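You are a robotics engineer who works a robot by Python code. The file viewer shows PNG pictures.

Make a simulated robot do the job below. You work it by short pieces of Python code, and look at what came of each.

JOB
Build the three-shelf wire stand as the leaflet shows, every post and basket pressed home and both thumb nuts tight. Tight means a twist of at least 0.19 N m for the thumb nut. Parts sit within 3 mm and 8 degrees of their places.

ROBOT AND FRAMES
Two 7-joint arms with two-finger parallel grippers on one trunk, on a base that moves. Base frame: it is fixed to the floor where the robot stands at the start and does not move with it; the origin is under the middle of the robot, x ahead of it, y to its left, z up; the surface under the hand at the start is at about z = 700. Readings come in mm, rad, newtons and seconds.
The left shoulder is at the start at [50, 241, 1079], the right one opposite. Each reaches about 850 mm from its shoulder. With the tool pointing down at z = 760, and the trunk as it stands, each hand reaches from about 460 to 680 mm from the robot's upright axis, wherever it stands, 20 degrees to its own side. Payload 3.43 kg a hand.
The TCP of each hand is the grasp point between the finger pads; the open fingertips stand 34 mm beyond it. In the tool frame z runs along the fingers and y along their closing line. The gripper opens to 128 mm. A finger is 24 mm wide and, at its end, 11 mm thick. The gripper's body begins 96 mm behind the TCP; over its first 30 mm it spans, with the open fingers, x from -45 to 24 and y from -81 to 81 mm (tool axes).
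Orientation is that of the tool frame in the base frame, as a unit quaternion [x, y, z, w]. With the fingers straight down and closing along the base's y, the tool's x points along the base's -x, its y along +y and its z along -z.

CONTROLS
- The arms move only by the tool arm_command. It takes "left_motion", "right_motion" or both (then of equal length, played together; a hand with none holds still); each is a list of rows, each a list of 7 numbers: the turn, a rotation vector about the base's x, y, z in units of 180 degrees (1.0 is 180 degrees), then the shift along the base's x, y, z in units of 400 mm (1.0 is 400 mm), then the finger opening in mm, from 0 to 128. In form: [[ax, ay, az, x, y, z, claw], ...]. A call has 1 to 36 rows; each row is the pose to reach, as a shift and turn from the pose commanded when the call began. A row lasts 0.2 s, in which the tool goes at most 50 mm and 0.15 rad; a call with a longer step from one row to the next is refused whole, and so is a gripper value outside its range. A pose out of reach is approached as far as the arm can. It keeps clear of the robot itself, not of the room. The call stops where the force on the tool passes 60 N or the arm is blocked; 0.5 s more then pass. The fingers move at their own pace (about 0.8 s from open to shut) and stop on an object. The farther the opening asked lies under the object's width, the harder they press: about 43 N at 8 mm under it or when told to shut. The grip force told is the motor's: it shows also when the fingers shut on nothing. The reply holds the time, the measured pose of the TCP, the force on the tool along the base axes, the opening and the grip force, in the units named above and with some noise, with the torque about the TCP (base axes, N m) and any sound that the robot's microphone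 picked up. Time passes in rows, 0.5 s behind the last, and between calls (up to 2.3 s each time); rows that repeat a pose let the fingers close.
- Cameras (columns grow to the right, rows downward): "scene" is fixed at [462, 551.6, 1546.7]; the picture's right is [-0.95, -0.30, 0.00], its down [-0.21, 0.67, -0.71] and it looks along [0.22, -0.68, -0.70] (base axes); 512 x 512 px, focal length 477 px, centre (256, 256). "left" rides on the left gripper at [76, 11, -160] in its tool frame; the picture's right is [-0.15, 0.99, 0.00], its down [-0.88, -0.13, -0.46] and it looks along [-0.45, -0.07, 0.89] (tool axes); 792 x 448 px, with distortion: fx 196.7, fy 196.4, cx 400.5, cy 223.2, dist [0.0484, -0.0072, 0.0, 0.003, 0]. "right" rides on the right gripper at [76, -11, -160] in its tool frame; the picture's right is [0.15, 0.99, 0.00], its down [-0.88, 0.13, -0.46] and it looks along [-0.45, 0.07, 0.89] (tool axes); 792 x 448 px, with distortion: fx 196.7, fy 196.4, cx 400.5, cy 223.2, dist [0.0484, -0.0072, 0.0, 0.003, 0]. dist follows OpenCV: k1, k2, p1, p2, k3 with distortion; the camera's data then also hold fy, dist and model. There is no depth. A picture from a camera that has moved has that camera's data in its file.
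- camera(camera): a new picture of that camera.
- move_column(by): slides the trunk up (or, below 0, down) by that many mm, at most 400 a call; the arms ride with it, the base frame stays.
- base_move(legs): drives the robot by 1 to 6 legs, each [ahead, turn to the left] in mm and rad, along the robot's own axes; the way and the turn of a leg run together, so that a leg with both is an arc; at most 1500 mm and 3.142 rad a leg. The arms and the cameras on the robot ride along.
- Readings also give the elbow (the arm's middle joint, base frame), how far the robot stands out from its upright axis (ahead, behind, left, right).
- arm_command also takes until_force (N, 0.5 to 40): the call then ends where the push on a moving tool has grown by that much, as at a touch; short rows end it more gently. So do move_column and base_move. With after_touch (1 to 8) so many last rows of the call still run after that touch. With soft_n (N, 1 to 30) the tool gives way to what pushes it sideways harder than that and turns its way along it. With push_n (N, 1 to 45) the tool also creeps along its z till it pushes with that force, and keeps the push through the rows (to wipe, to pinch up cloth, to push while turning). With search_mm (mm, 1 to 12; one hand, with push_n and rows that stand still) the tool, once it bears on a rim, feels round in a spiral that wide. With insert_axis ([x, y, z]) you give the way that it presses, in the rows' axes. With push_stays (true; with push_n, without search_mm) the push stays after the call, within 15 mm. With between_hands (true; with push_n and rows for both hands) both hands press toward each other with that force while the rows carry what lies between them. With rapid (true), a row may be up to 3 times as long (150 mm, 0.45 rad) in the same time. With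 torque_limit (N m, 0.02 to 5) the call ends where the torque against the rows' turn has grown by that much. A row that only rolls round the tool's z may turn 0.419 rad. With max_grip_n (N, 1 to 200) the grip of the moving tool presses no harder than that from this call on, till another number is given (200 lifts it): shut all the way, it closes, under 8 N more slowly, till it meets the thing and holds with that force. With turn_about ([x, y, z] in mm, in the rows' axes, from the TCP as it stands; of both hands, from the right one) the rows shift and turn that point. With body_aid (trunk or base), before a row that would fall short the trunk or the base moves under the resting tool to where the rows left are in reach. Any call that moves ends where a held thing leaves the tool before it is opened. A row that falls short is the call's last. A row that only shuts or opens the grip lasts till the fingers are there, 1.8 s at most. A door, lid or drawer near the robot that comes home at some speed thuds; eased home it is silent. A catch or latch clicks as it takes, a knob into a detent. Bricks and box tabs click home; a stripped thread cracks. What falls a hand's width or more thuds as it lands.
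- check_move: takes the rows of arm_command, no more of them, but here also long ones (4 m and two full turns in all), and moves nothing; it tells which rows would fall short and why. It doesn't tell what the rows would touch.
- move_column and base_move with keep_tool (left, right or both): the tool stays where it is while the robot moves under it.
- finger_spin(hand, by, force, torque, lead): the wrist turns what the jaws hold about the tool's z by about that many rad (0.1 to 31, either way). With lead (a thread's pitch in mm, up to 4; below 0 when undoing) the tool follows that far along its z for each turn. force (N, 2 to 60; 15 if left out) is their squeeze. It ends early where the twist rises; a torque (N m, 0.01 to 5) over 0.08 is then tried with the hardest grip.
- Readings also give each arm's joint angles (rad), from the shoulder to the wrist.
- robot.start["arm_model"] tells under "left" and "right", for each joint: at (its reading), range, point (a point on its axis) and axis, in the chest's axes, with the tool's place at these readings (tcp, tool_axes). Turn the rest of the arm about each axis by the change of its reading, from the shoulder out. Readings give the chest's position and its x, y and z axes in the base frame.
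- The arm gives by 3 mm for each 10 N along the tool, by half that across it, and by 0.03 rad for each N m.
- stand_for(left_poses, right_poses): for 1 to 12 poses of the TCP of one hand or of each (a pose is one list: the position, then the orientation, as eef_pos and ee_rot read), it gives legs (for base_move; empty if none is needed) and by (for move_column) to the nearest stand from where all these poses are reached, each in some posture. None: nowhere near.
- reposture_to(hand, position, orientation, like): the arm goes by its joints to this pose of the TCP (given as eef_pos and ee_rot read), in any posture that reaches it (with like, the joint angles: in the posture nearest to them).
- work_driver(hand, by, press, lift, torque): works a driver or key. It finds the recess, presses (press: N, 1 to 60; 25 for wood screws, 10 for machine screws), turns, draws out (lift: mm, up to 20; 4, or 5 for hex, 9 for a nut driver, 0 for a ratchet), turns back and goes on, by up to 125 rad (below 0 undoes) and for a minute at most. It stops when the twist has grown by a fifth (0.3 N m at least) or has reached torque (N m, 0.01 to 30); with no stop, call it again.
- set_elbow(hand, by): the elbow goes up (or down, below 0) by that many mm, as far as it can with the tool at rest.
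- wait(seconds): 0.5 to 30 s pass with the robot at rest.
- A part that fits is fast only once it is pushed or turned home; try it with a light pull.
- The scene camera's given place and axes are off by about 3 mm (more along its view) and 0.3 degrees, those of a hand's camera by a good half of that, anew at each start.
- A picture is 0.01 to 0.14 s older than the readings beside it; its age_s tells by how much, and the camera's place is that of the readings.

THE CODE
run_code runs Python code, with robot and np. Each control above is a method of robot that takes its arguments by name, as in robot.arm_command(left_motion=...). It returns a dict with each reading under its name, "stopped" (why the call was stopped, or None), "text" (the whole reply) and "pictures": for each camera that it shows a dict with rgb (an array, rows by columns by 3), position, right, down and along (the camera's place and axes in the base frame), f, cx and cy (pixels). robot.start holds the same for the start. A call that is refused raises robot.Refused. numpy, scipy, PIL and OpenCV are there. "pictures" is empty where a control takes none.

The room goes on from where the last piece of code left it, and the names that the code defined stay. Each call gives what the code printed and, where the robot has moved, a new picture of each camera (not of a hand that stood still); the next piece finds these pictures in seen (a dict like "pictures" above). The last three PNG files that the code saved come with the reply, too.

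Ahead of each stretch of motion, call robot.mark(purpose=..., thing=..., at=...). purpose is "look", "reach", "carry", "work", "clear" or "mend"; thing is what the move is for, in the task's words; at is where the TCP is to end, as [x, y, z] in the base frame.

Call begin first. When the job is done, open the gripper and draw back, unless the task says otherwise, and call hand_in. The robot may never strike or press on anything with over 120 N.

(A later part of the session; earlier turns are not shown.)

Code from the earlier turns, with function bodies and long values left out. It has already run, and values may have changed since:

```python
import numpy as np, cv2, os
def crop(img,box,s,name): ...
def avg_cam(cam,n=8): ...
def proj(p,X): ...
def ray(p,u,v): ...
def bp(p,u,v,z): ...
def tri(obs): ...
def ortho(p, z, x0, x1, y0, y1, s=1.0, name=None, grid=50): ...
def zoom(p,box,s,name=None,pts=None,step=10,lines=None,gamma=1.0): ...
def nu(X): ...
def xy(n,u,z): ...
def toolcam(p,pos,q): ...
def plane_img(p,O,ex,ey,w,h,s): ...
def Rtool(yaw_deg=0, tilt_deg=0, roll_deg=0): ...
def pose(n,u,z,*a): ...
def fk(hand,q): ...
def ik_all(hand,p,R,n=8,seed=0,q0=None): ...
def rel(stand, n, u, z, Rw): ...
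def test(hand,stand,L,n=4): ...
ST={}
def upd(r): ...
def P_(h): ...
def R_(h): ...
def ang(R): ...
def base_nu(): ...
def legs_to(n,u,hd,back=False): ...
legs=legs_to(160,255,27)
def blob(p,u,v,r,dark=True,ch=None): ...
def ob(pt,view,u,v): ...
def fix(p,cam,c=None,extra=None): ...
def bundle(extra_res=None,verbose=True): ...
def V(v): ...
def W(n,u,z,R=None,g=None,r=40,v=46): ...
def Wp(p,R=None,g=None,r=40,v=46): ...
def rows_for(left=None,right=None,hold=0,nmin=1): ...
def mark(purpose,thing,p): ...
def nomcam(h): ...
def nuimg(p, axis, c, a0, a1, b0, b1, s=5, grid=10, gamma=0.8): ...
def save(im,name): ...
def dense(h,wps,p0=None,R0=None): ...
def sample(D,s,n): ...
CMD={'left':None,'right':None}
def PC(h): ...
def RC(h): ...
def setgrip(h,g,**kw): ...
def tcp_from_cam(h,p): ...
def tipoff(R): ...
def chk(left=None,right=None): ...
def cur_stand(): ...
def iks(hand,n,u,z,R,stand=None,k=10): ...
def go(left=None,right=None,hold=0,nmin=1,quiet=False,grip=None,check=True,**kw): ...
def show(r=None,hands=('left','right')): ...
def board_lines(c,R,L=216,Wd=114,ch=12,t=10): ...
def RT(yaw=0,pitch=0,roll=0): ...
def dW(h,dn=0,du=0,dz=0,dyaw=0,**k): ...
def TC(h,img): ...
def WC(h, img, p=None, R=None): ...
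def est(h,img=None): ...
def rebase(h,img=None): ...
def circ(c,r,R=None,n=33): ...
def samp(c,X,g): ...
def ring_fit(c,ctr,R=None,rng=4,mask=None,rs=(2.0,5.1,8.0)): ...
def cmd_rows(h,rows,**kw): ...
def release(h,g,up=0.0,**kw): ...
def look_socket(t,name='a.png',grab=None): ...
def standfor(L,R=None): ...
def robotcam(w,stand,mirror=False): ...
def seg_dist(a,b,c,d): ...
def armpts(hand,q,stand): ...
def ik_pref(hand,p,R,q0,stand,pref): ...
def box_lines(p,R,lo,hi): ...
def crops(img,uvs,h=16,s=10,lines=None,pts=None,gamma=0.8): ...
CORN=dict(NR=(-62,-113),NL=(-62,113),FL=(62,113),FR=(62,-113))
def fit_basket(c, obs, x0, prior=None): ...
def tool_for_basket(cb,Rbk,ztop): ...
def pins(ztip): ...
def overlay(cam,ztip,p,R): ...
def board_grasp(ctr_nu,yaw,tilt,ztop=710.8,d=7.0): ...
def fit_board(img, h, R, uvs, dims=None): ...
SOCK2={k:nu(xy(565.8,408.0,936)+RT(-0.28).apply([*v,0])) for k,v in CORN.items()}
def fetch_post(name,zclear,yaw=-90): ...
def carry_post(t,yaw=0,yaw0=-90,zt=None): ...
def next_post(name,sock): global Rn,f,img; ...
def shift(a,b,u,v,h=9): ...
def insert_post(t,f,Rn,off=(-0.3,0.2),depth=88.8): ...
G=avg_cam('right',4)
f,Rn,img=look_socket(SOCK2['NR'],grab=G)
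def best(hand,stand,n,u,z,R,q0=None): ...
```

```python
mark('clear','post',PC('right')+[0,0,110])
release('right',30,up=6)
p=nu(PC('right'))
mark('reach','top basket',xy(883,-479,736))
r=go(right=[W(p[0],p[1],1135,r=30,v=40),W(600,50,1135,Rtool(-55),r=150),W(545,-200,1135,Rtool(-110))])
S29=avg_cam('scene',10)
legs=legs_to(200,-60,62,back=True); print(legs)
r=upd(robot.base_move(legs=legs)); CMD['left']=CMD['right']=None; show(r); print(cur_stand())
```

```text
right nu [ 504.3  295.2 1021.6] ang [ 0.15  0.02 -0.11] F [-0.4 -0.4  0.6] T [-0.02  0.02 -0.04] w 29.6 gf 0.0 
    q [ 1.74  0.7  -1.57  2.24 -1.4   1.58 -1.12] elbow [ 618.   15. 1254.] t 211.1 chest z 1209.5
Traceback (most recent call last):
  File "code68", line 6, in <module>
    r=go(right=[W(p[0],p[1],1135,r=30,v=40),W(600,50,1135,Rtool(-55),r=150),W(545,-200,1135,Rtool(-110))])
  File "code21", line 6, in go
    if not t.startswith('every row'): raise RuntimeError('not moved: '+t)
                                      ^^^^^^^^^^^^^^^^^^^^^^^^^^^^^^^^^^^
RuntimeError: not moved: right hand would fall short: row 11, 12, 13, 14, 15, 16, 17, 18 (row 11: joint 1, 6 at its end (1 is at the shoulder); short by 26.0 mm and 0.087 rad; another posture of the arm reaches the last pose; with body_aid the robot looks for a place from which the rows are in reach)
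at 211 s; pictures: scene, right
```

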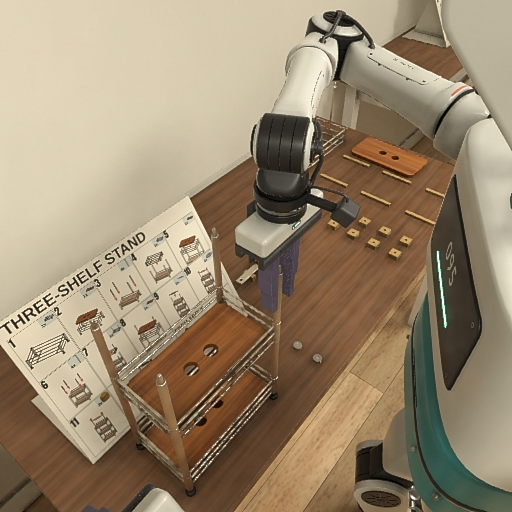

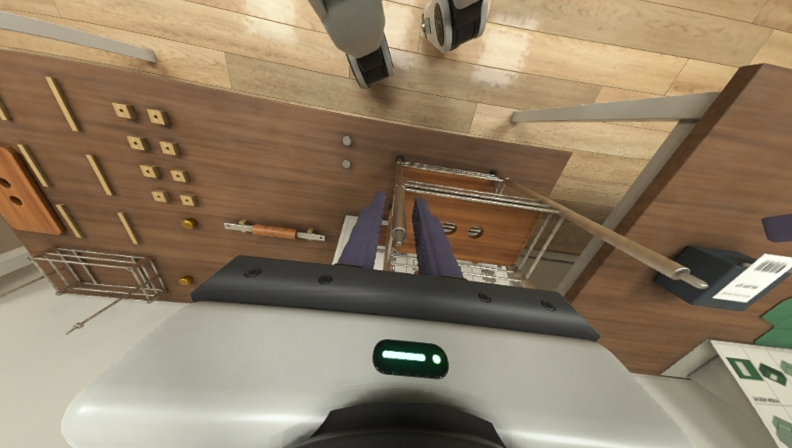

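```python
r=go(right=[W(p[0],p[1],1128,r=25,v=40),W(640,80,1060,Rtool(-50),r=150),W(620,-270,1045,Rtool(-115))])
S29=avg_cam('scene',10)
assert nu(ST['right_elbow'])[2]>1160
legs=legs_to(200,-60,62,back=True); print(legs)
r=upd(robot.base_move(legs=legs)); CMD['left']=CMD['right']=None; show(r); print(cur_stand())
```

```text
right nu [ 622.6 -270.6 1046.4] ang [-115.46   -0.04   -0.11] F [-0.   0.6 -0.2] T [-0.01  0.01  0.01] w 29.6 gf 0.1 
    q [ 1.47  2.07 -1.3   1.55 -1.52  1.76 -1.15] elbow [ 326. -243. 1229.] t 215.4 chest z 1208.8
[[0.0, 1.2133911263297312], [-319.6037745285791, 0.0], [0.0, -0.6158061330120561]]
left nu [ 211.3  455.8 1019.5] ang [33.89 39.99 -0.17] F [ 0.2 -0.   0.2] T [ 0.02 -0.02  0.02] w 32.3 gf 0.1 
    q [ 2.02  1.34 -2.08  2.31  1.19 -0.84  0.65] elbow [-207.  314. 1238.] t 222.3 chest z 1209.0
right nu [ 875.7 -247.5 1046.4] ang [-82.16  -0.46  -0.22] F [ 0.6  1.1 -0.1] T [-0.01 -0.04  0.02] w 29.6 gf 0.0 
    q [ 1.47  2.08 -1.31  1.55 -1.52  1.75 -1.16] elbow [ 613. -387. 1231.] t 222.3 chest z 1209.0
(np.float64(199.07073365114954), np.float64(-62.08295260047707), np.float64(61.03885821022854), np.float64(1209.0))
at 222 s; pictures: scene, right, left
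```

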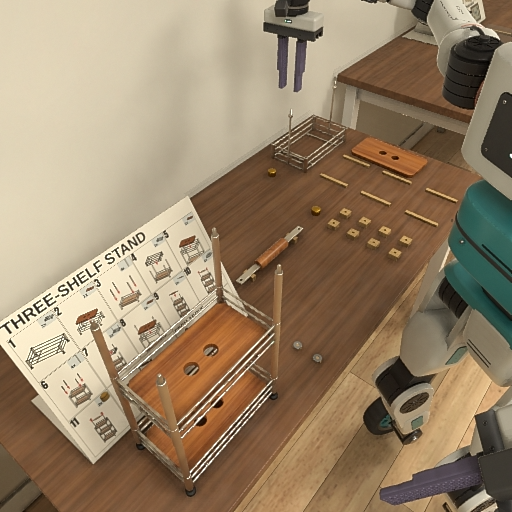

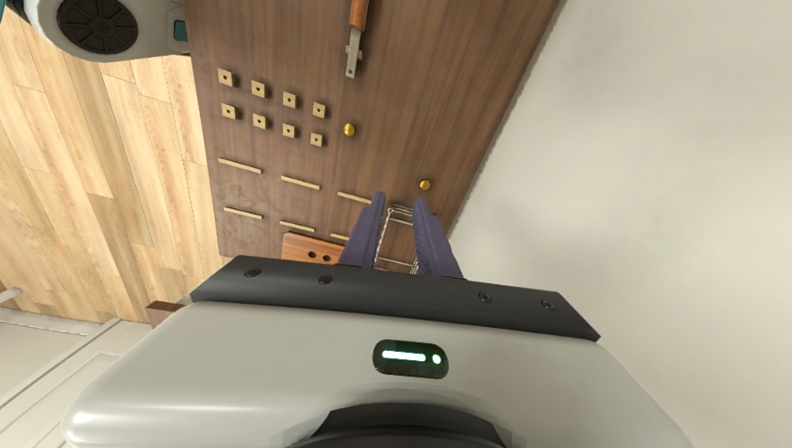

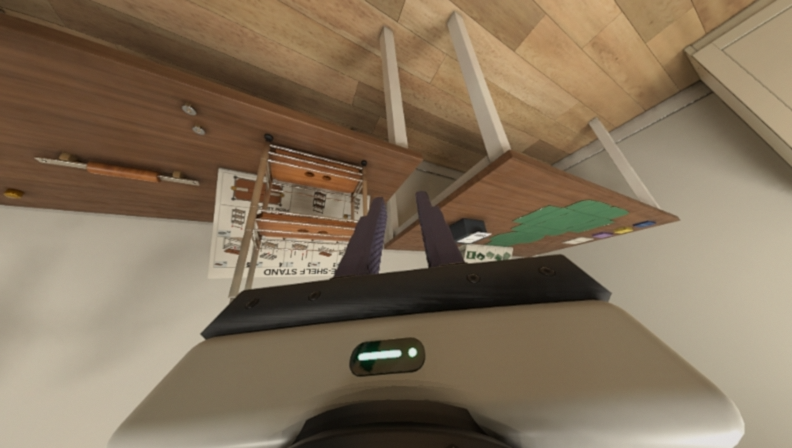

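```python
R29=avg_cam('right',4); rebase('right',R29)
r=go(right=[W(883,-479,1020,Rtool(-90.3),r=70),W(883,-479,905,v=35)])
r=upd(robot.move_column(by=-90.0)); CMD['left']=CMD['right']=None; show(r,['right'])
R30=avg_cam('right',6); p,R=est('right',R30); w=WC('right',R30,p,R); print(nu(p),ang(R))
T={}
for k,v in dict(NL=(884,-366),FL=(1007.5,-366.5)).items():
    T[k]=nu(ring_fit(w,xy(*v,750.3),RT(),rng=4)); print(k,T[k])
save(nuimg(w,'z',750.3,-620,-340,860,1030,s=5),'a.png')
```

```text
right nu [ 883.8 -481.6  904.8] ang [-90.19   0.09  -0.06] F [-0.3  0.1  1.1] T [0.02 0.05 0.  ] w 29.6 gf 0.0 
    q [ 1.73  2.15 -1.82  0.86 -1.56  1.43 -1.78] elbow [ 598. -399. 1183.] t 224.8 chest z 1212.6
right nu [ 884.1 -479.7  815.4] ang [-90.19   0.09  -0.06] F [-0.1  0.7  0.4] T [-0.02  0.02  0.02] w 29.6 gf 0.1 
    q [ 1.73  2.15 -1.8   0.86 -1.58  1.44 -1.78] elbow [ 598. -402. 1089.] t 226.5 chest z 1119.5
[ 883.2 -479.7  815.3] [-90.1   0.    0. ]
NL [ 885.4 -365.3  750.3]
FL [1010.  -366.3  750.3]
at 227 s; pictures: scene, right, left, a.png
```

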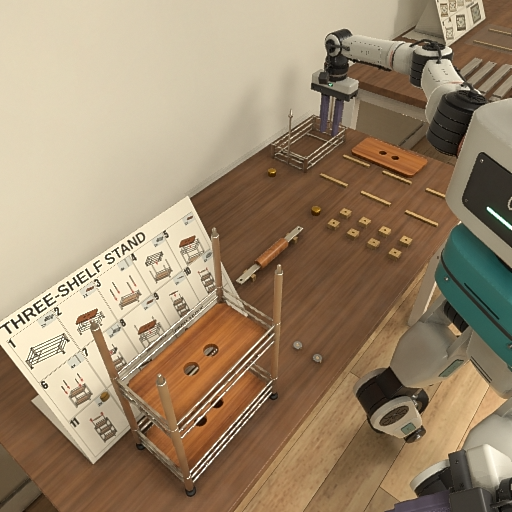

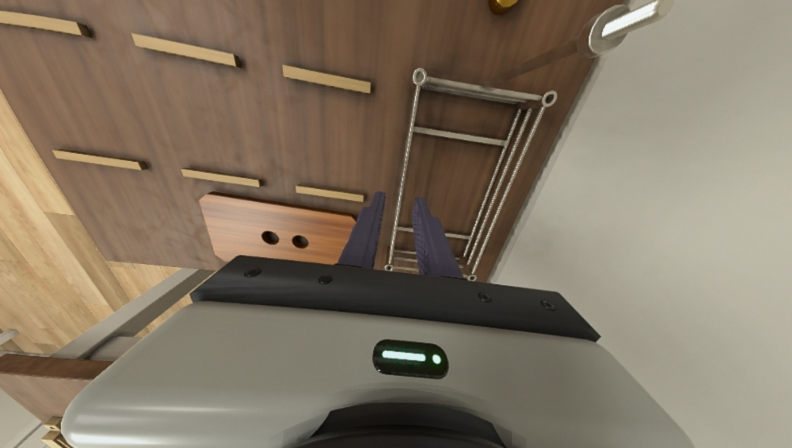

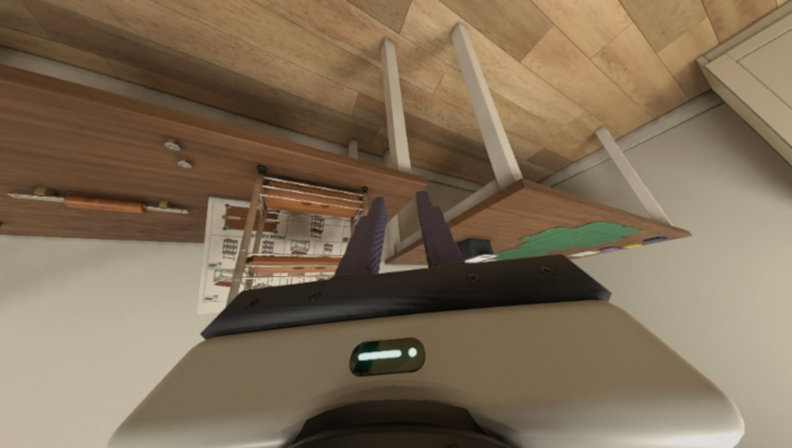

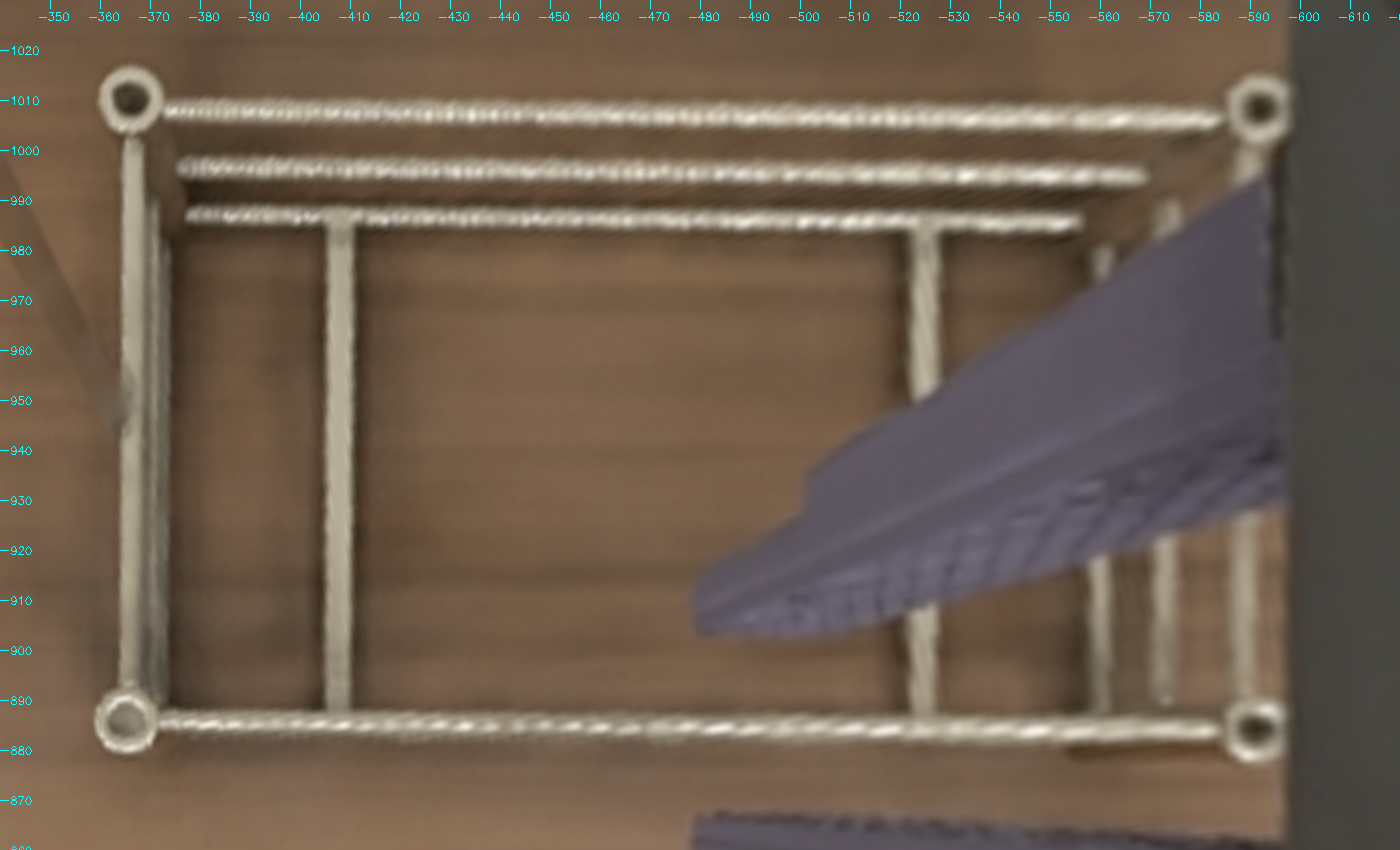

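```python
CMD['right']=(p,RC('right'))
for uv in ((270,237.5),(300,241.3)):
    c_,cc=blob(R30,*uv,12,ch=[1,0,0]); print('b3 hole',nu(bp(w,*c_,710.8)))
r=go(right=[W(884.6,-478.2,785,Rtool(-90.4),r=10,v=18),W(884.6,-478.2,750,v=12,r=5),W(884.6,-478.2,736.6,v=6)])
if abs(ST['right_wrist_force'][2])<4: r=setgrip('right',0)
R31=avg_cam('right',5); p,R=est('right',R31); print(nu(p),ang(R))
```

```text
b3 hole [ 697.6 -590.2  710.8]
b3 hole [ 741.6 -591.6  710.8]
right nu [ 885.3 -478.4  736.1] ang [-90.19   0.06   0.09] F [0.4 0.4 1.1] T [-0.   -0.02  0.  ] w 29.6 gf 0.1 
    q [ 1.96  2.11 -2.11  0.72 -1.55  1.29 -1.84] elbow [ 614. -383. 1055.] t 228.6 chest z 1119.6
right nu [ 885.4 -478.6  736.1] ang [-90.28   0.09  -0.06] F [ 1.7 -0.6  1. ] T [-0.    0.03 -0.04] w 3.7 gf 43.4 
    q [ 1.96  2.11 -2.11  0.72 -1.55  1.29 -1.84] elbow [ 614. -383. 1055.] t 229.6 chest z 1119.6
[ 883.9 -478.2  736.2] [-90.2   0.1   0. ]
at 230 s; pictures: scene, right
```

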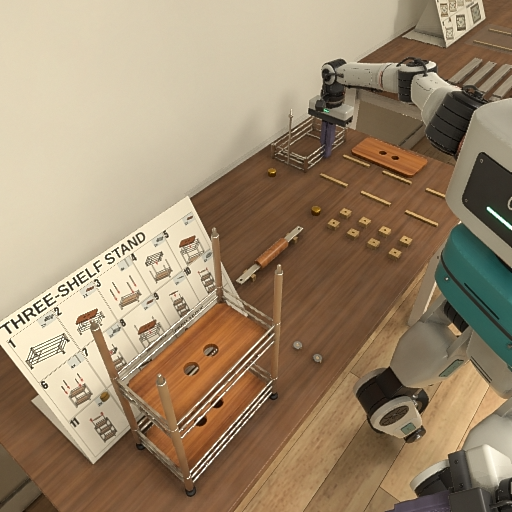

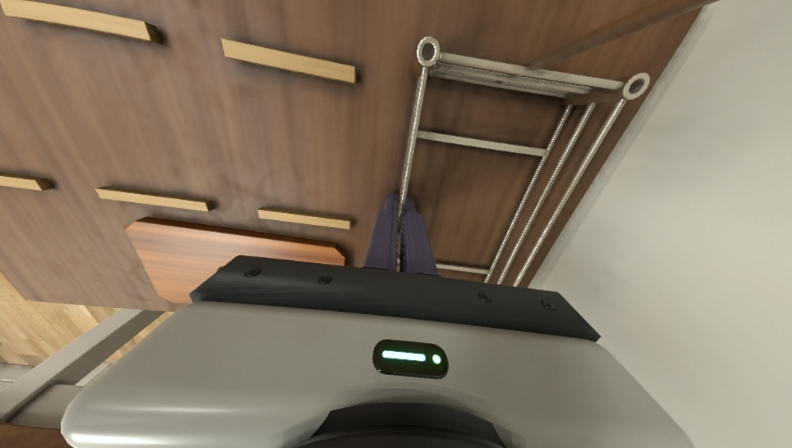

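```python
mark('carry','top basket',xy(504,409,1087))
r=upd(robot.move_column(by=float(ST['trunk travel left (down, up)'][1])-3)); CMD['left']=CMD['right']=None; show(r,['right']); print(ST['trunk travel left (down, up)'])
R32=avg_cam('right',6); S32=avg_cam('scene',12)
save(np.vstack([crops(I,[(428,51),(636,86),(407,170)],22,10) for I in (R31,R32)]),'a.png')
s=fix(S32,'scene'); ctr=np.array([565.9,409.0]); yawS=-0.35
L=[]
for k,X in pins(1064.8).items(): L+= [proj(s,circ(X-[0,0,1.5],2.7)),proj(s,circ(X-[0,0,14],5.5)),proj(s,circ(X-[0,0,128.8],6.5))]
uv=[proj(s,X-[0,0,8])[0] for X in pins(1064.8).values()]
save(np.vstack([crops(S32,uv,12,15),crops(S32,uv,12,15,lines=L)]),'b.png')
```

```text
right nu [ 884.7 -479.3  843.4] ang [-90.51  -0.03  -0.25] F [-1.   0.1 -4.6] T [-0.    0.32  0.01] w 3.7 gf 42.4 
    q [ 2.    2.12 -2.1   0.72 -1.6   1.31 -1.84] elbow [ 612. -381. 1159.] t 231.4 chest z 1228.6
[-398.0, 3.0]
at 231 s; pictures: scene, right, left, a.png, b.png
```

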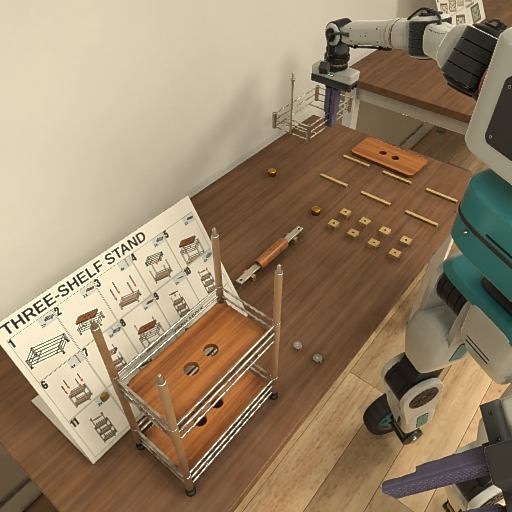

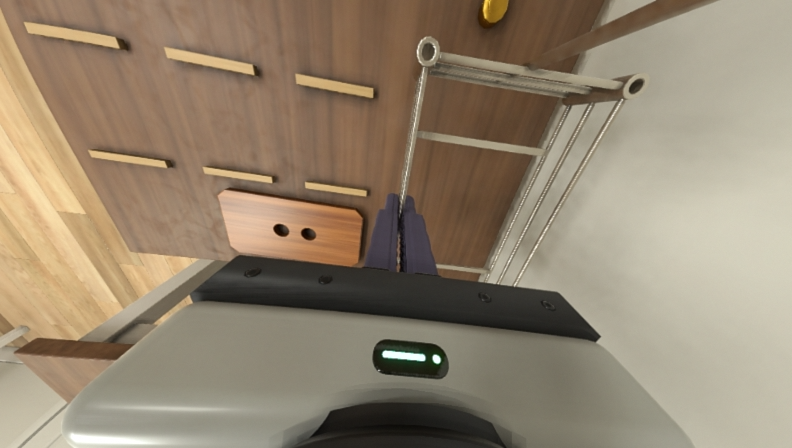

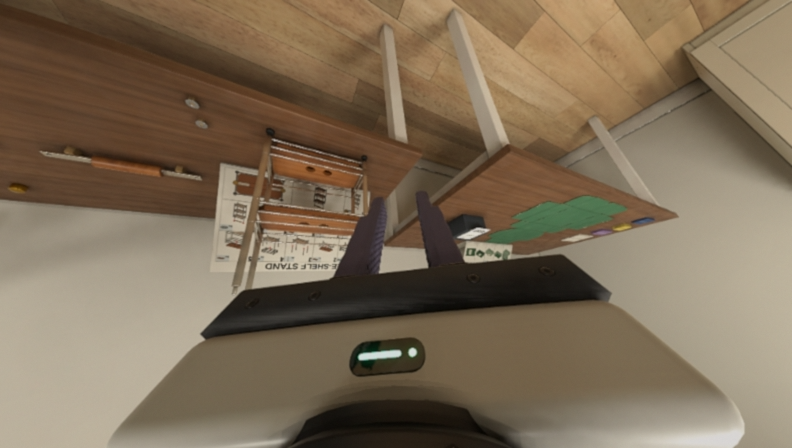

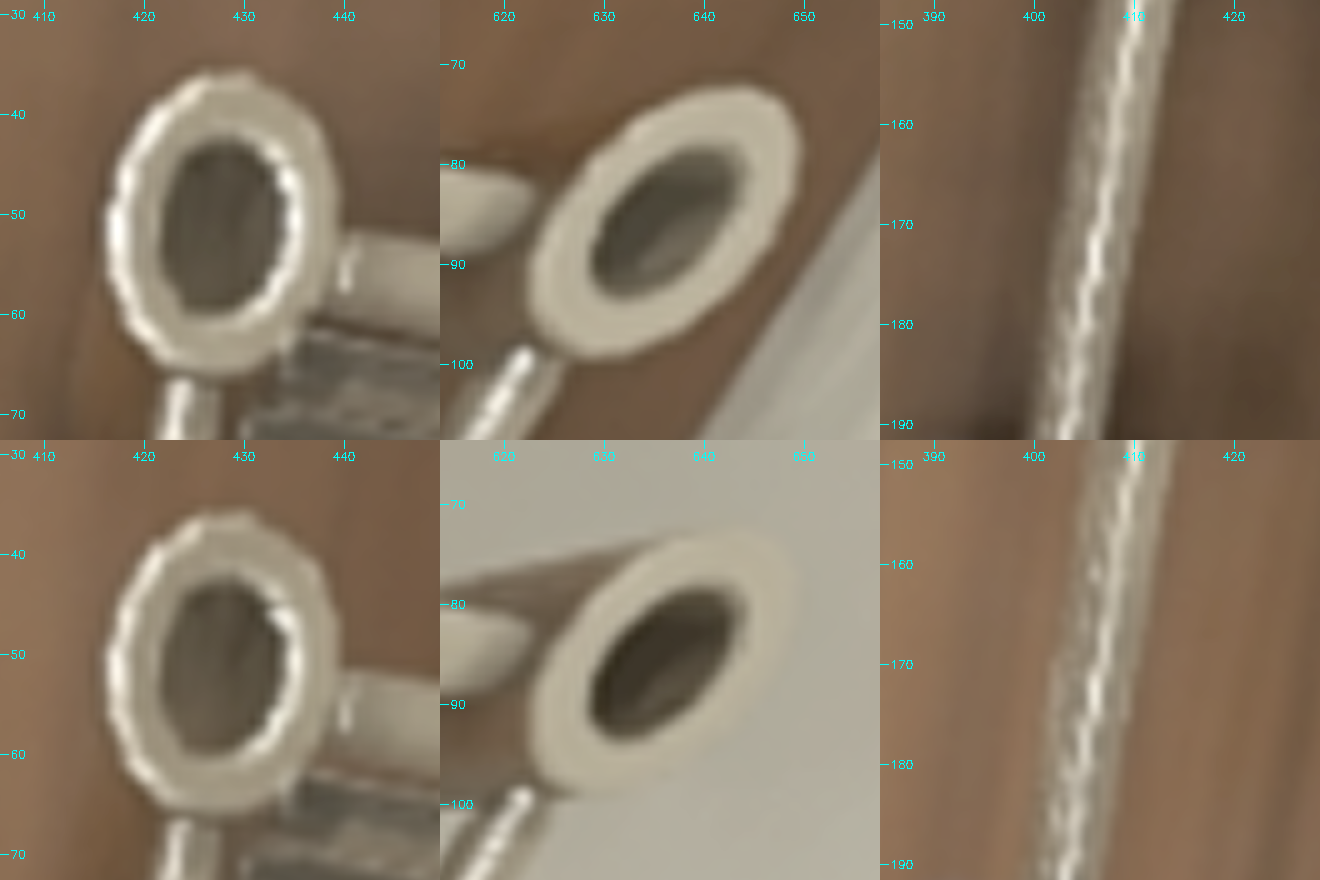

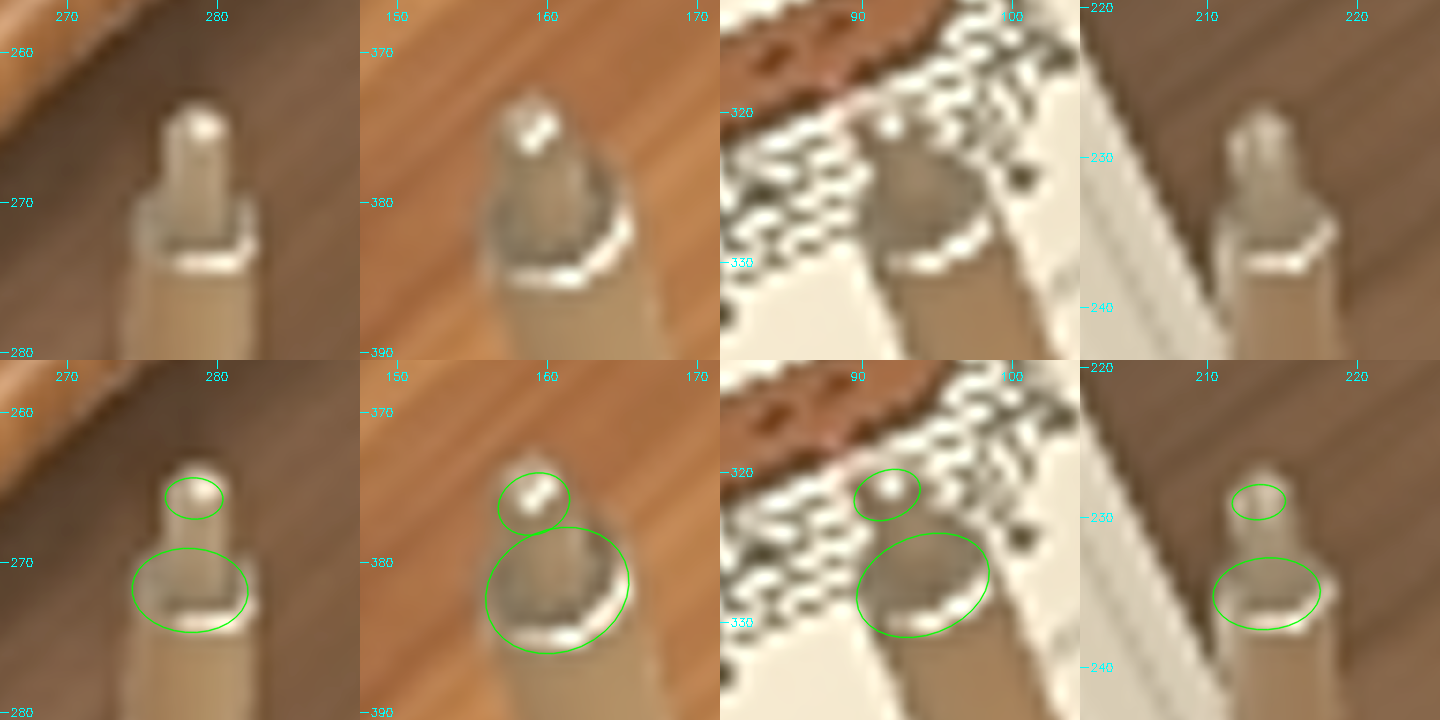

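```python
c=TC('right',R32)
Rflat90=Rtool(-90).inv()*RT(0)
with np.printoptions(precision=2):
    print(bp(c,427.9,51.1,-14.1),bp(c,636.0,85.9,-14.1),bp(c,406.2,170,-10.3))
    cb,Rbk,e=fit_basket(c,dict(NL=(427.9,51.1),FL=(636.0,85.9)),(np.array([0,62.4,-14.1]),Rflat90),prior=np.array([3,0.2,0.6,5,2,10])); print(cb,(Rbk*Rflat90.inv()).as_rotvec(degrees=True),e)
ctr=np.array([565.9,408.8]); yawS=-0.35
pt,Rt=tool_for_basket(cb,Rbk,1064.8+9+50); print(nu(pt),ang(Rt))
rebase('right',R32)
wp=[W(860,-330,960,r=100),W(790,-30,1075,r=100),W(660,170,1135,Rt,r=80),Wp(pt+[0,0,27],Rt,r=15,v=35),Wp(pt,v=10)]
chk(right=wp)
def rod_clear():
    q=np.array(ST['right_joint angles']); pts,tp=armpts('right',q,cur_stand())
    return [round(seg_dist(pts[3],pts[5],tp+R_('right').apply(cb+Rbk.apply([0,s_*116,0])),tp+R_('right').apply(cb+Rbk.apply([0,s_*116,150])))) for s_ in (-1,1)]
r=go(right=wp[:2]+[W(660,170,1135,Rt)]); print(rod_clear())
```

```text
[112.88   0.84 -14.1 ] [112.39 124.93 -14.1 ] [ 45.68  -0.3  -10.3 ]
[ -0.38  62.39 -14.18] [-0.    0.01  0.22] [ 0.01  0.01 -0.   -0.01]
[ 503.5  409.3 1109.6] [-90.1   0.   -0. ]
29 rows: every row is in reach
right nu [ 660.1  171.2 1137. ] ang [-90.35  -0.35   0.1 ] F [-0.1 -0.4 -4.3] T [0.01 0.33 0.03] w 3.7 gf 43.1 
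    q [ 1.81  1.01 -1.4   1.82 -1.35  1.89  0.36] elbow [ 736. -105. 1273.] t 235.8 chest z 1229.1
[37, 150]
at 236 s; pictures: scene, right
```

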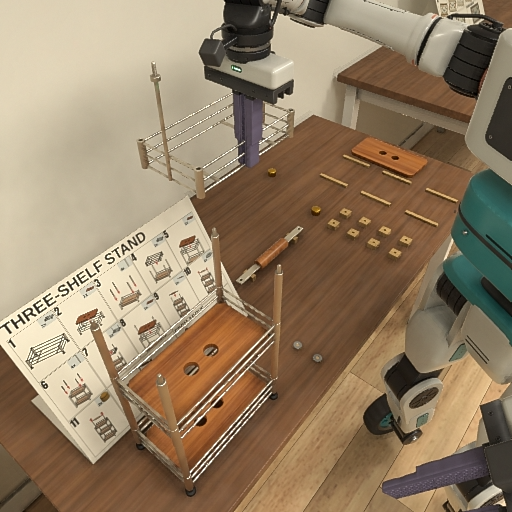

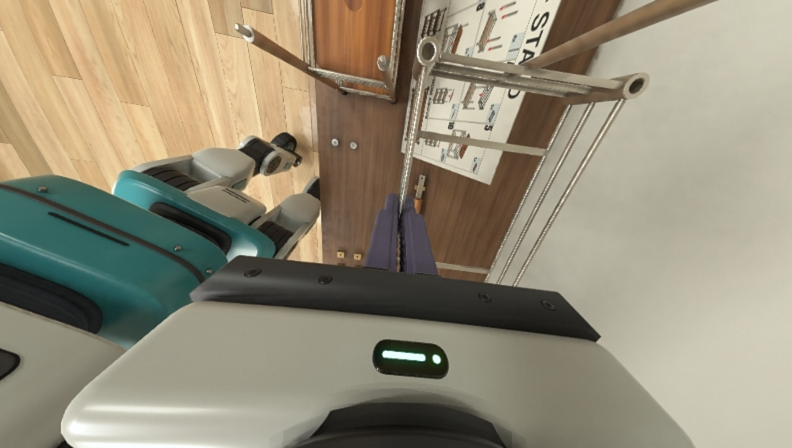

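```python
R33=avg_cam('right',4); S33=avg_cam('scene',6); p,R=est('right',R33)
print([shift(R32,R33,*uv,h=14) for uv in ((428,51),)])
s=fix(S33,'scene'); Rw=R*Rbk; base_=p+R.apply(cb+Rbk.apply([0,116,0]))
zoom(S33,(130,50,190,130),9,'a.png',pts=[proj(s,base_+[0,0,h_])[0] for h_ in (110,120,130,140,150)])
keep=CMD['right']
r=upd(robot.set_elbow(hand='right',by=110)); show(r,['right']); print(rod_clear()); rebase('right')
```

```text
[(array([-0. , -0.4], dtype=float32), 0.91)]
right nu [ 659.9  171.1 1137. ] ang [-90.35  -0.12   0.22] F [ 0.2 -0.2 -5.2] T [0.02 0.34 0.01] w 3.7 gf 42.2 
    q [ 2.49  0.88 -2.31  1.81 -1.04  1.49  0.2 ] elbow [ 700. -131. 1385.] t 237.4 chest z 1227.7
[89, 149]
at 237 s; pictures: scene, a.png
```

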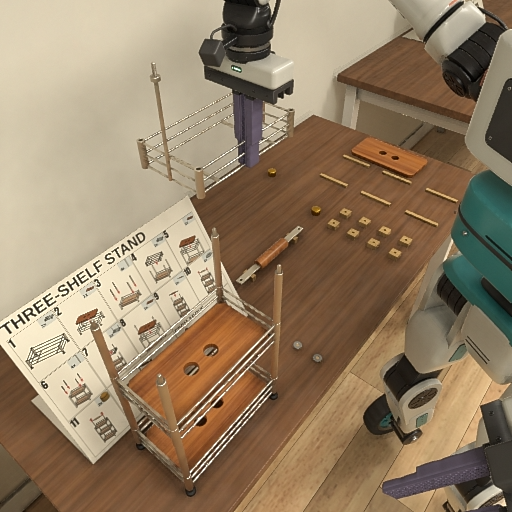

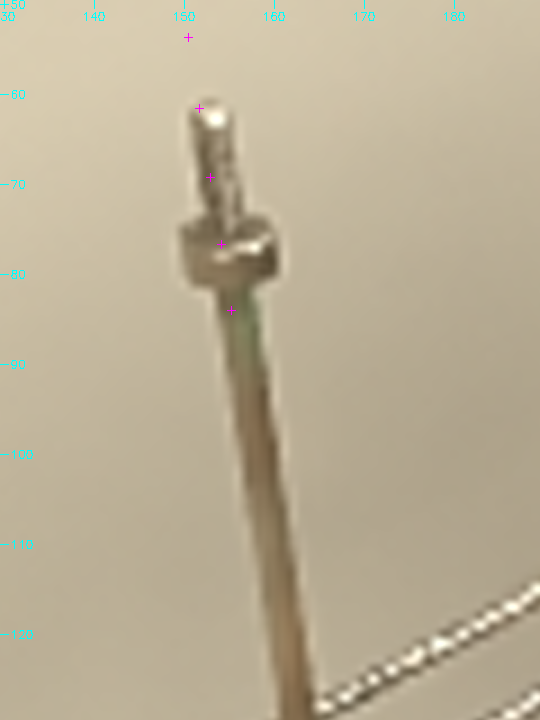

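```python
r=go(right=[Wp(pt+[0,0,27],Rt,r=15,v=40),Wp(pt,v=10)]); print(rod_clear())
R34=avg_cam('right',6); S34=avg_cam('scene',10)
p,R=est('right',R34); w=WC('right',R34,p,R); s=fix(S34,'scene')
with np.printoptions(precision=2):
    print(nu(p),ang(R))
    for k,v in CORN.items(): print(k,nu(p+R.apply(cb+Rbk.apply([*v,-50]))-pins(1064.8)[k]))
L=overlay(w,1064.8,p,R)
save(np.vstack([np.hstack([zoom(R34,(400,30,450,110),6,lines=l,gamma=.8),zoom(R34,(530,60,660,140),6,lines=l,gamma=.8)]) for l in (None,L)]),'a.png')
L=overlay(s,1064.8,p,R); uv=[proj(s,X+[0,0,22])[0] for X in pins(1064.8).values()]
save(np.vstack([crops(S34,uv,26,7),crops(S34,uv,26,7,lines=L)]),'b.png')
```

```text
right nu [ 505.6  406.8 1108. ] ang [-90.19   0.03  -0.16] F [-0.7  0.1 -5.8] T [ 0.01  0.35 -0.03] w 3.7 gf 43.0 
    q [ 2.01  0.06 -2.02  0.96 -0.97  1.51  0.28] elbow [ 573.  115. 1346.] t 240.6 chest z 1227.2
[83, 150]
[ 504.51  407.48 1107.61] [-90.14   0.14  -0.12]
NR [ 0.91 -1.92  7.25]
NL [ 0.96 -1.92  6.71]
FL [ 0.96 -1.95  6.47]
FR [ 0.91 -1.95  7.01]
at 241 s; pictures: scene, right, a.png, b.png
```

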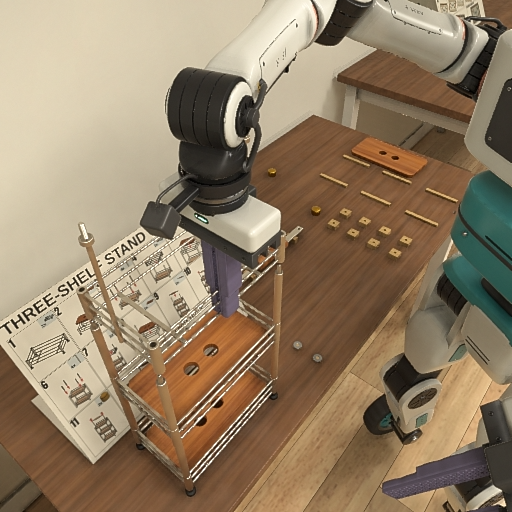

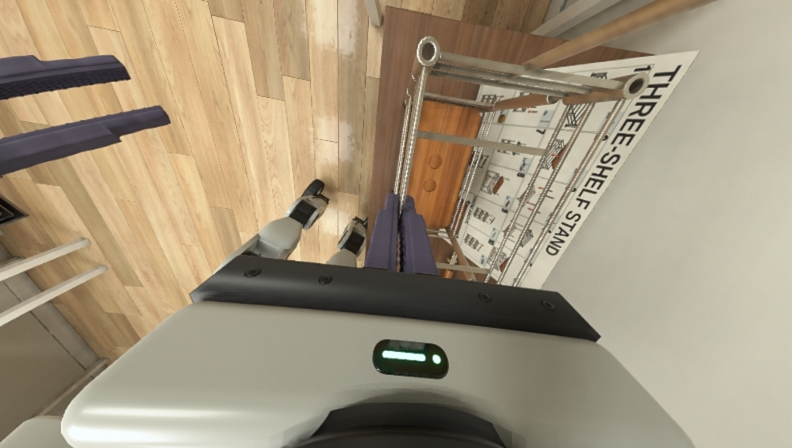

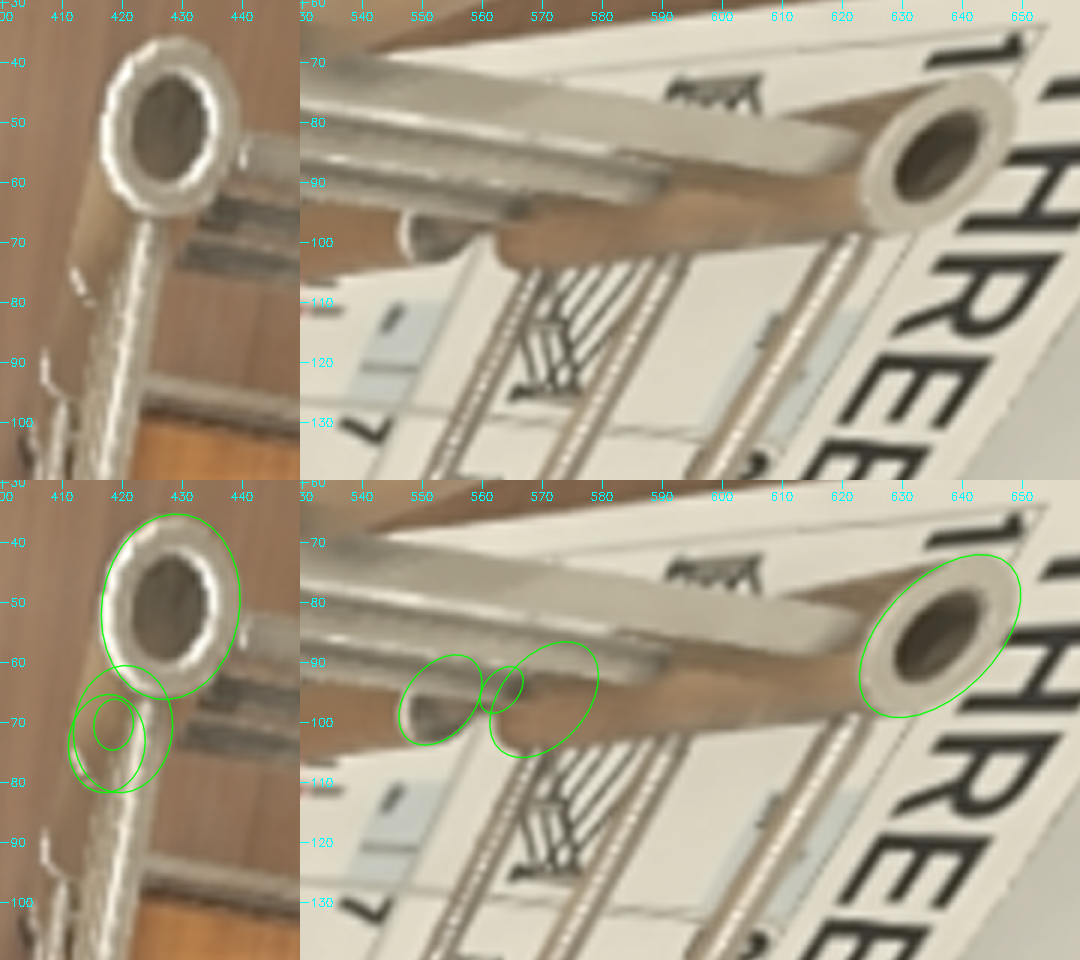

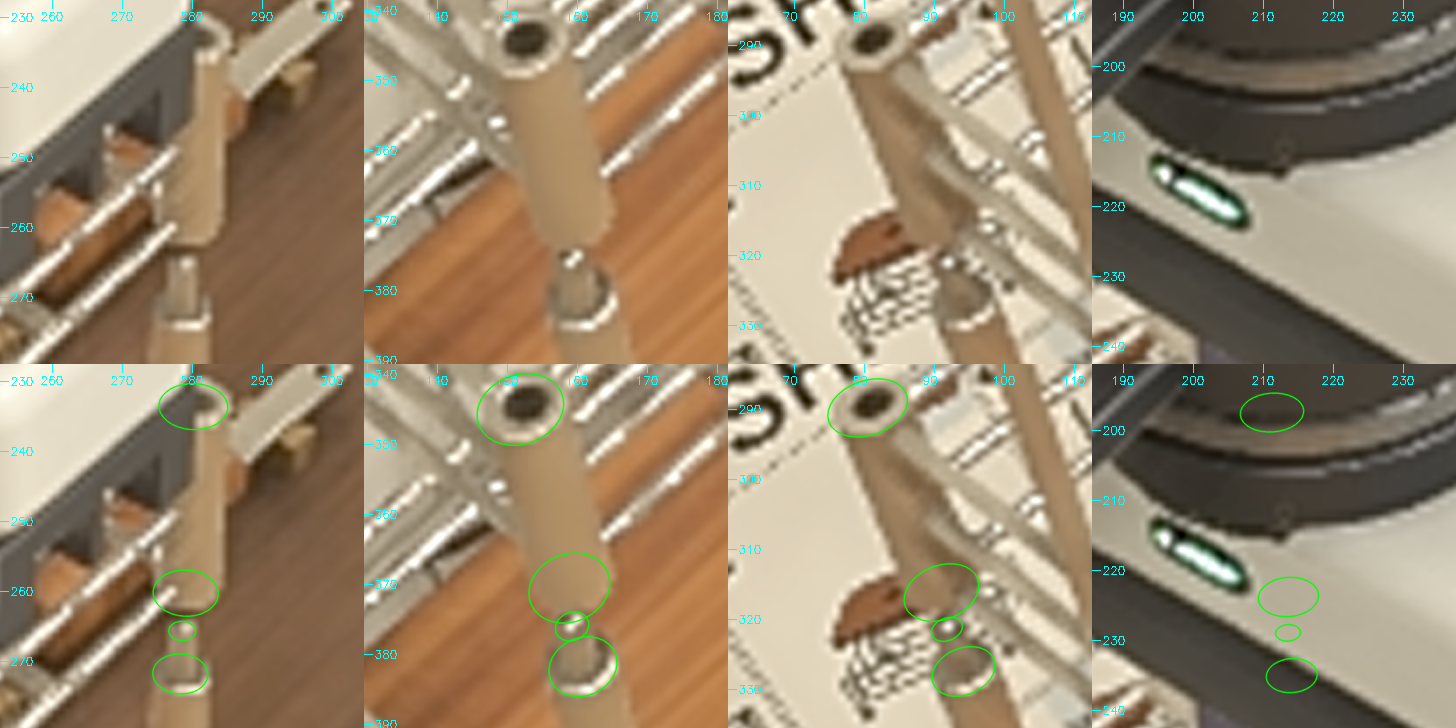

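```python
CMD['right']=(p,RC('right'))
mark('work','top basket',xy(503.6,409.5,1086.7))
r1=go(right=[dW('right',-0.9,2.1,-2.5,v=2,r=0.5),dW('right',-0.9,2.1,-16,v=3)],until_force=7)
z=est('right')[0][2]; print(z)
if z<1095:
    r=go(right=[dW('right',0,0,1086.7-8-PC('right')[2],v=2)],hold=2)
R35=avg_cam('right',6); S35=avg_cam('scene',10); p,R=est('right',R35); print(nu(p))
s=fix(S35,'scene'); L=overlay(s,1064.8,p,R); uv=[proj(s,X+[0,0,10])[0] for X in pins(1064.8).values()][:3]
save(np.vstack([crops(S35,uv,26,8),crops(S35,uv,26,8,lines=L)]),'b.png')
zoom(R35,(530,60,660,140),8,'a.png',gamma=.8)
```

```text
right nu [ 503.8  410.2 1092.4] ang [-90.35  -0.     0.  ] F [-0.2 -1.6 -4.8] T [-0.    0.31 -0.1 ] w 3.7 gf 42.9 
    q [ 1.98  0.05 -2.04  0.96 -0.98  1.48  0.28] elbow [ 571.  119. 1344.] t 242.5 chest z 1228.2
1091.9357750024806
  > heard: snap
right nu [ 503.9  408.8 1087.5] ang [-90.19  -0.03   0.16] F [ 0.3 -2.9 10. ] T [-0.26  0.2  -0.15] w 3.7 gf 43.1 
    q [ 1.98  0.05 -2.04  0.96 -0.98  1.47  0.28] elbow [ 571.  119. 1343.] t 244.6 chest z 1228.1
[ 503.3  409.7 1086.7]
at 245 s; pictures: scene, right, b.png, a.png
```

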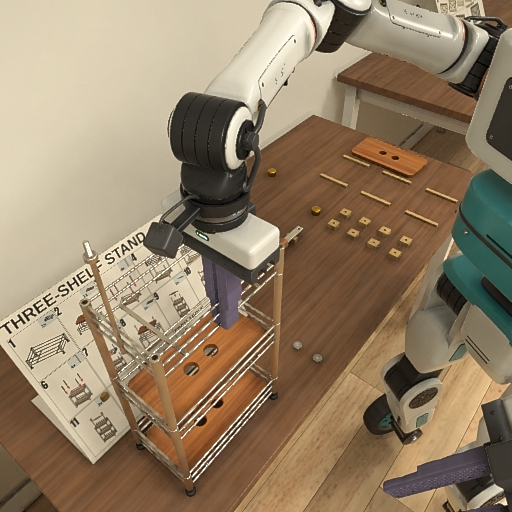

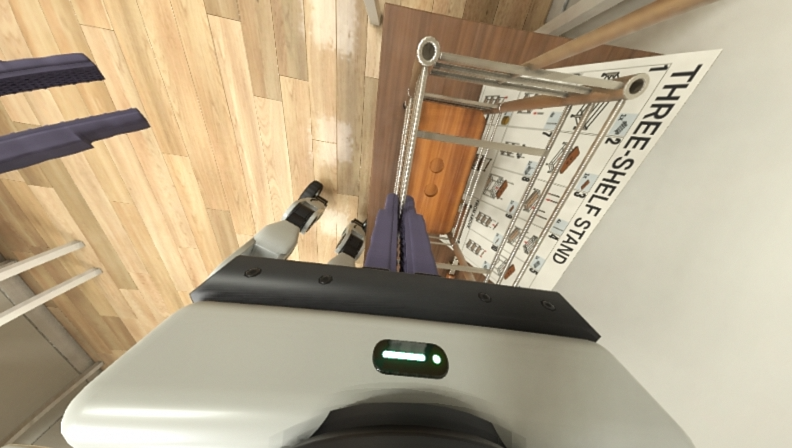

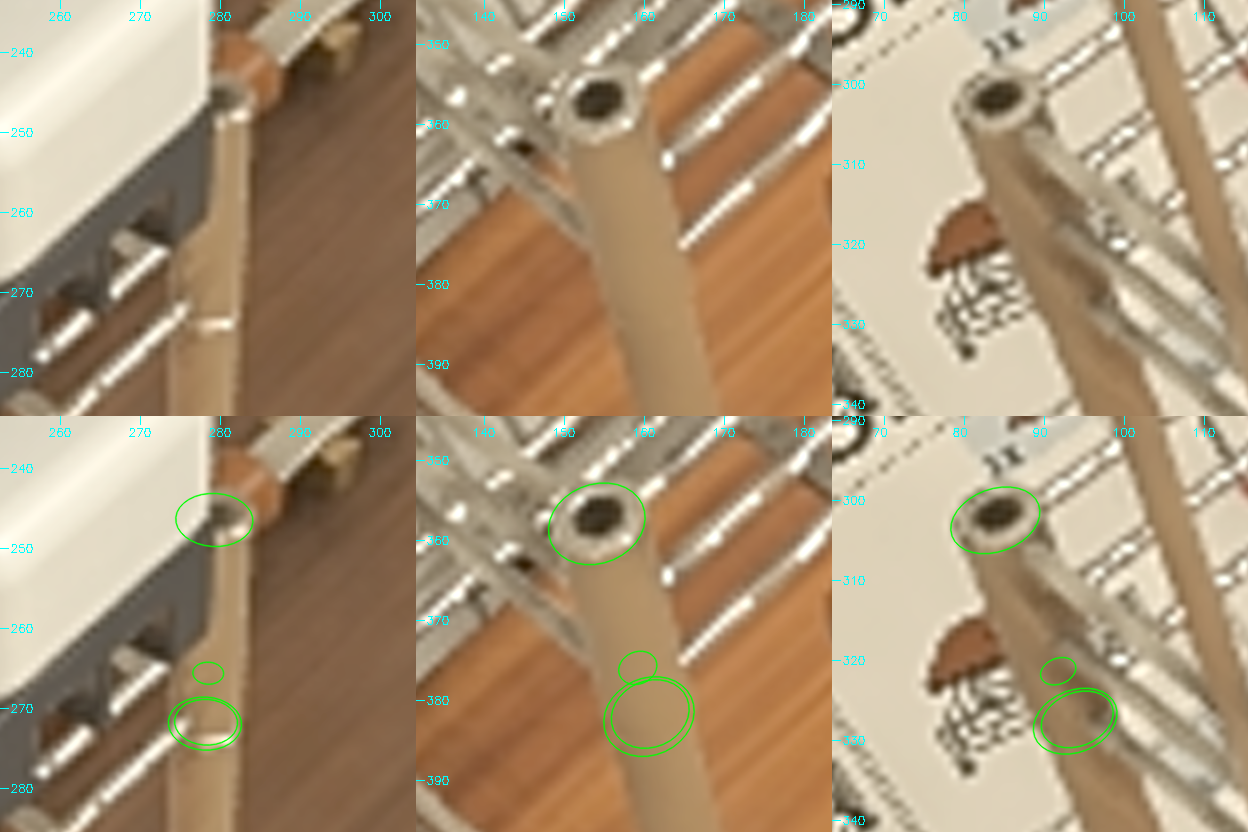

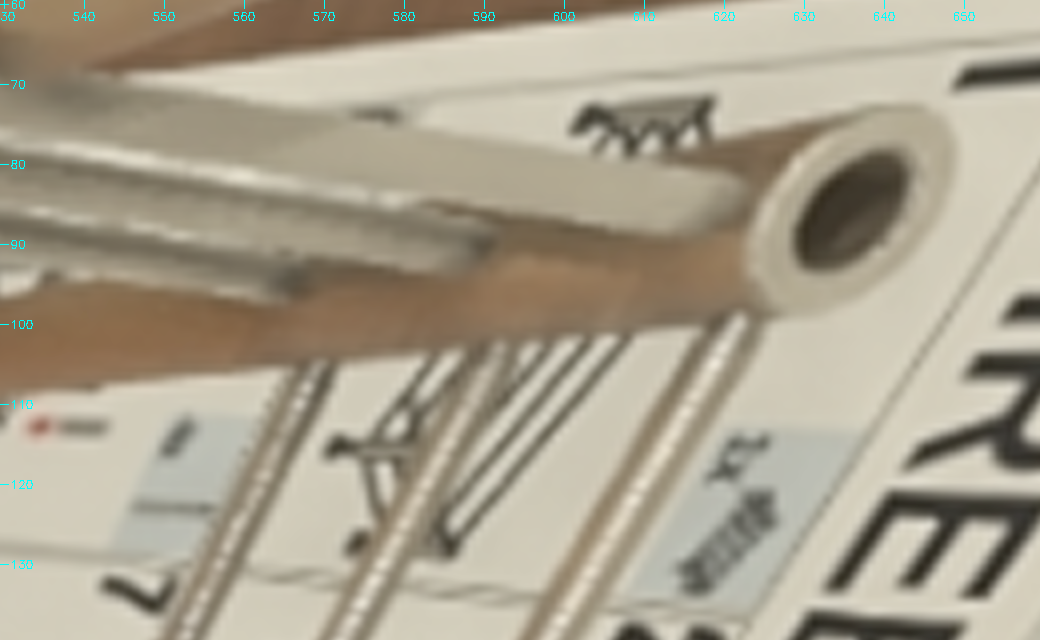

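```python
mark('clear','top basket',xy(490,400,1175))
r=release('right',32,up=6)
pg,Rg=board_grasp((719.6,-590.9),-91.8,25); print(nu(pg))
p=nu(PC('right'))
wp=[W(p[0],p[1],1178,r=25,v=35),W(490,235,1172,r=50),W(700,20,1020,r=150),W(770,-350,900,Rtool(-91,15),r=150),Wp(pg+[0,0,75],Rg,r=35),Wp(pg+[0,0,20],v=20)]
if chk(right=wp):
    mark('reach','board',pg)
    r=go(right=wp)
    R36=avg_cam('right',5); S36=avg_cam('scene',10); p,R=est('right',R36); w=WC('right',R36,p,R); print(nu(p),ang(R))
    zoom(R36,(350,150,450,230),8,'a.png',gamma=.8)
```

```text
right nu [ 505.4  409.9 1085.5] ang [-90.09  -0.09   0.06] F [-0.1  0.2  0.1] T [0.01 0.01 0.04] w 31.7 gf 0.0 
    q [ 1.97  0.05 -2.04  0.97 -0.99  1.46  0.29] elbow [ 574.  117. 1344.] t 245.7 chest z 1227.9
[ 719.9 -581.2  739.5]
31 rows: every row is in reach
right nu [ 720.3 -580.   758.8] ang [-91.8   24.93  -0.06] F [-0.2  0.7  0.1] T [ 0.02 -0.03  0.  ] w 31.7 gf 0.0 
    q [ 1.59  2.32 -2.56  1.25 -1.85  0.71 -1.19] elbow [ 543. -425. 1201.] t 252.8 chest z 1226.1
[ 718.9 -580.5  758.3] [-91.7  25.   -0.2]
at 253 s; pictures: scene, right, a.png
```

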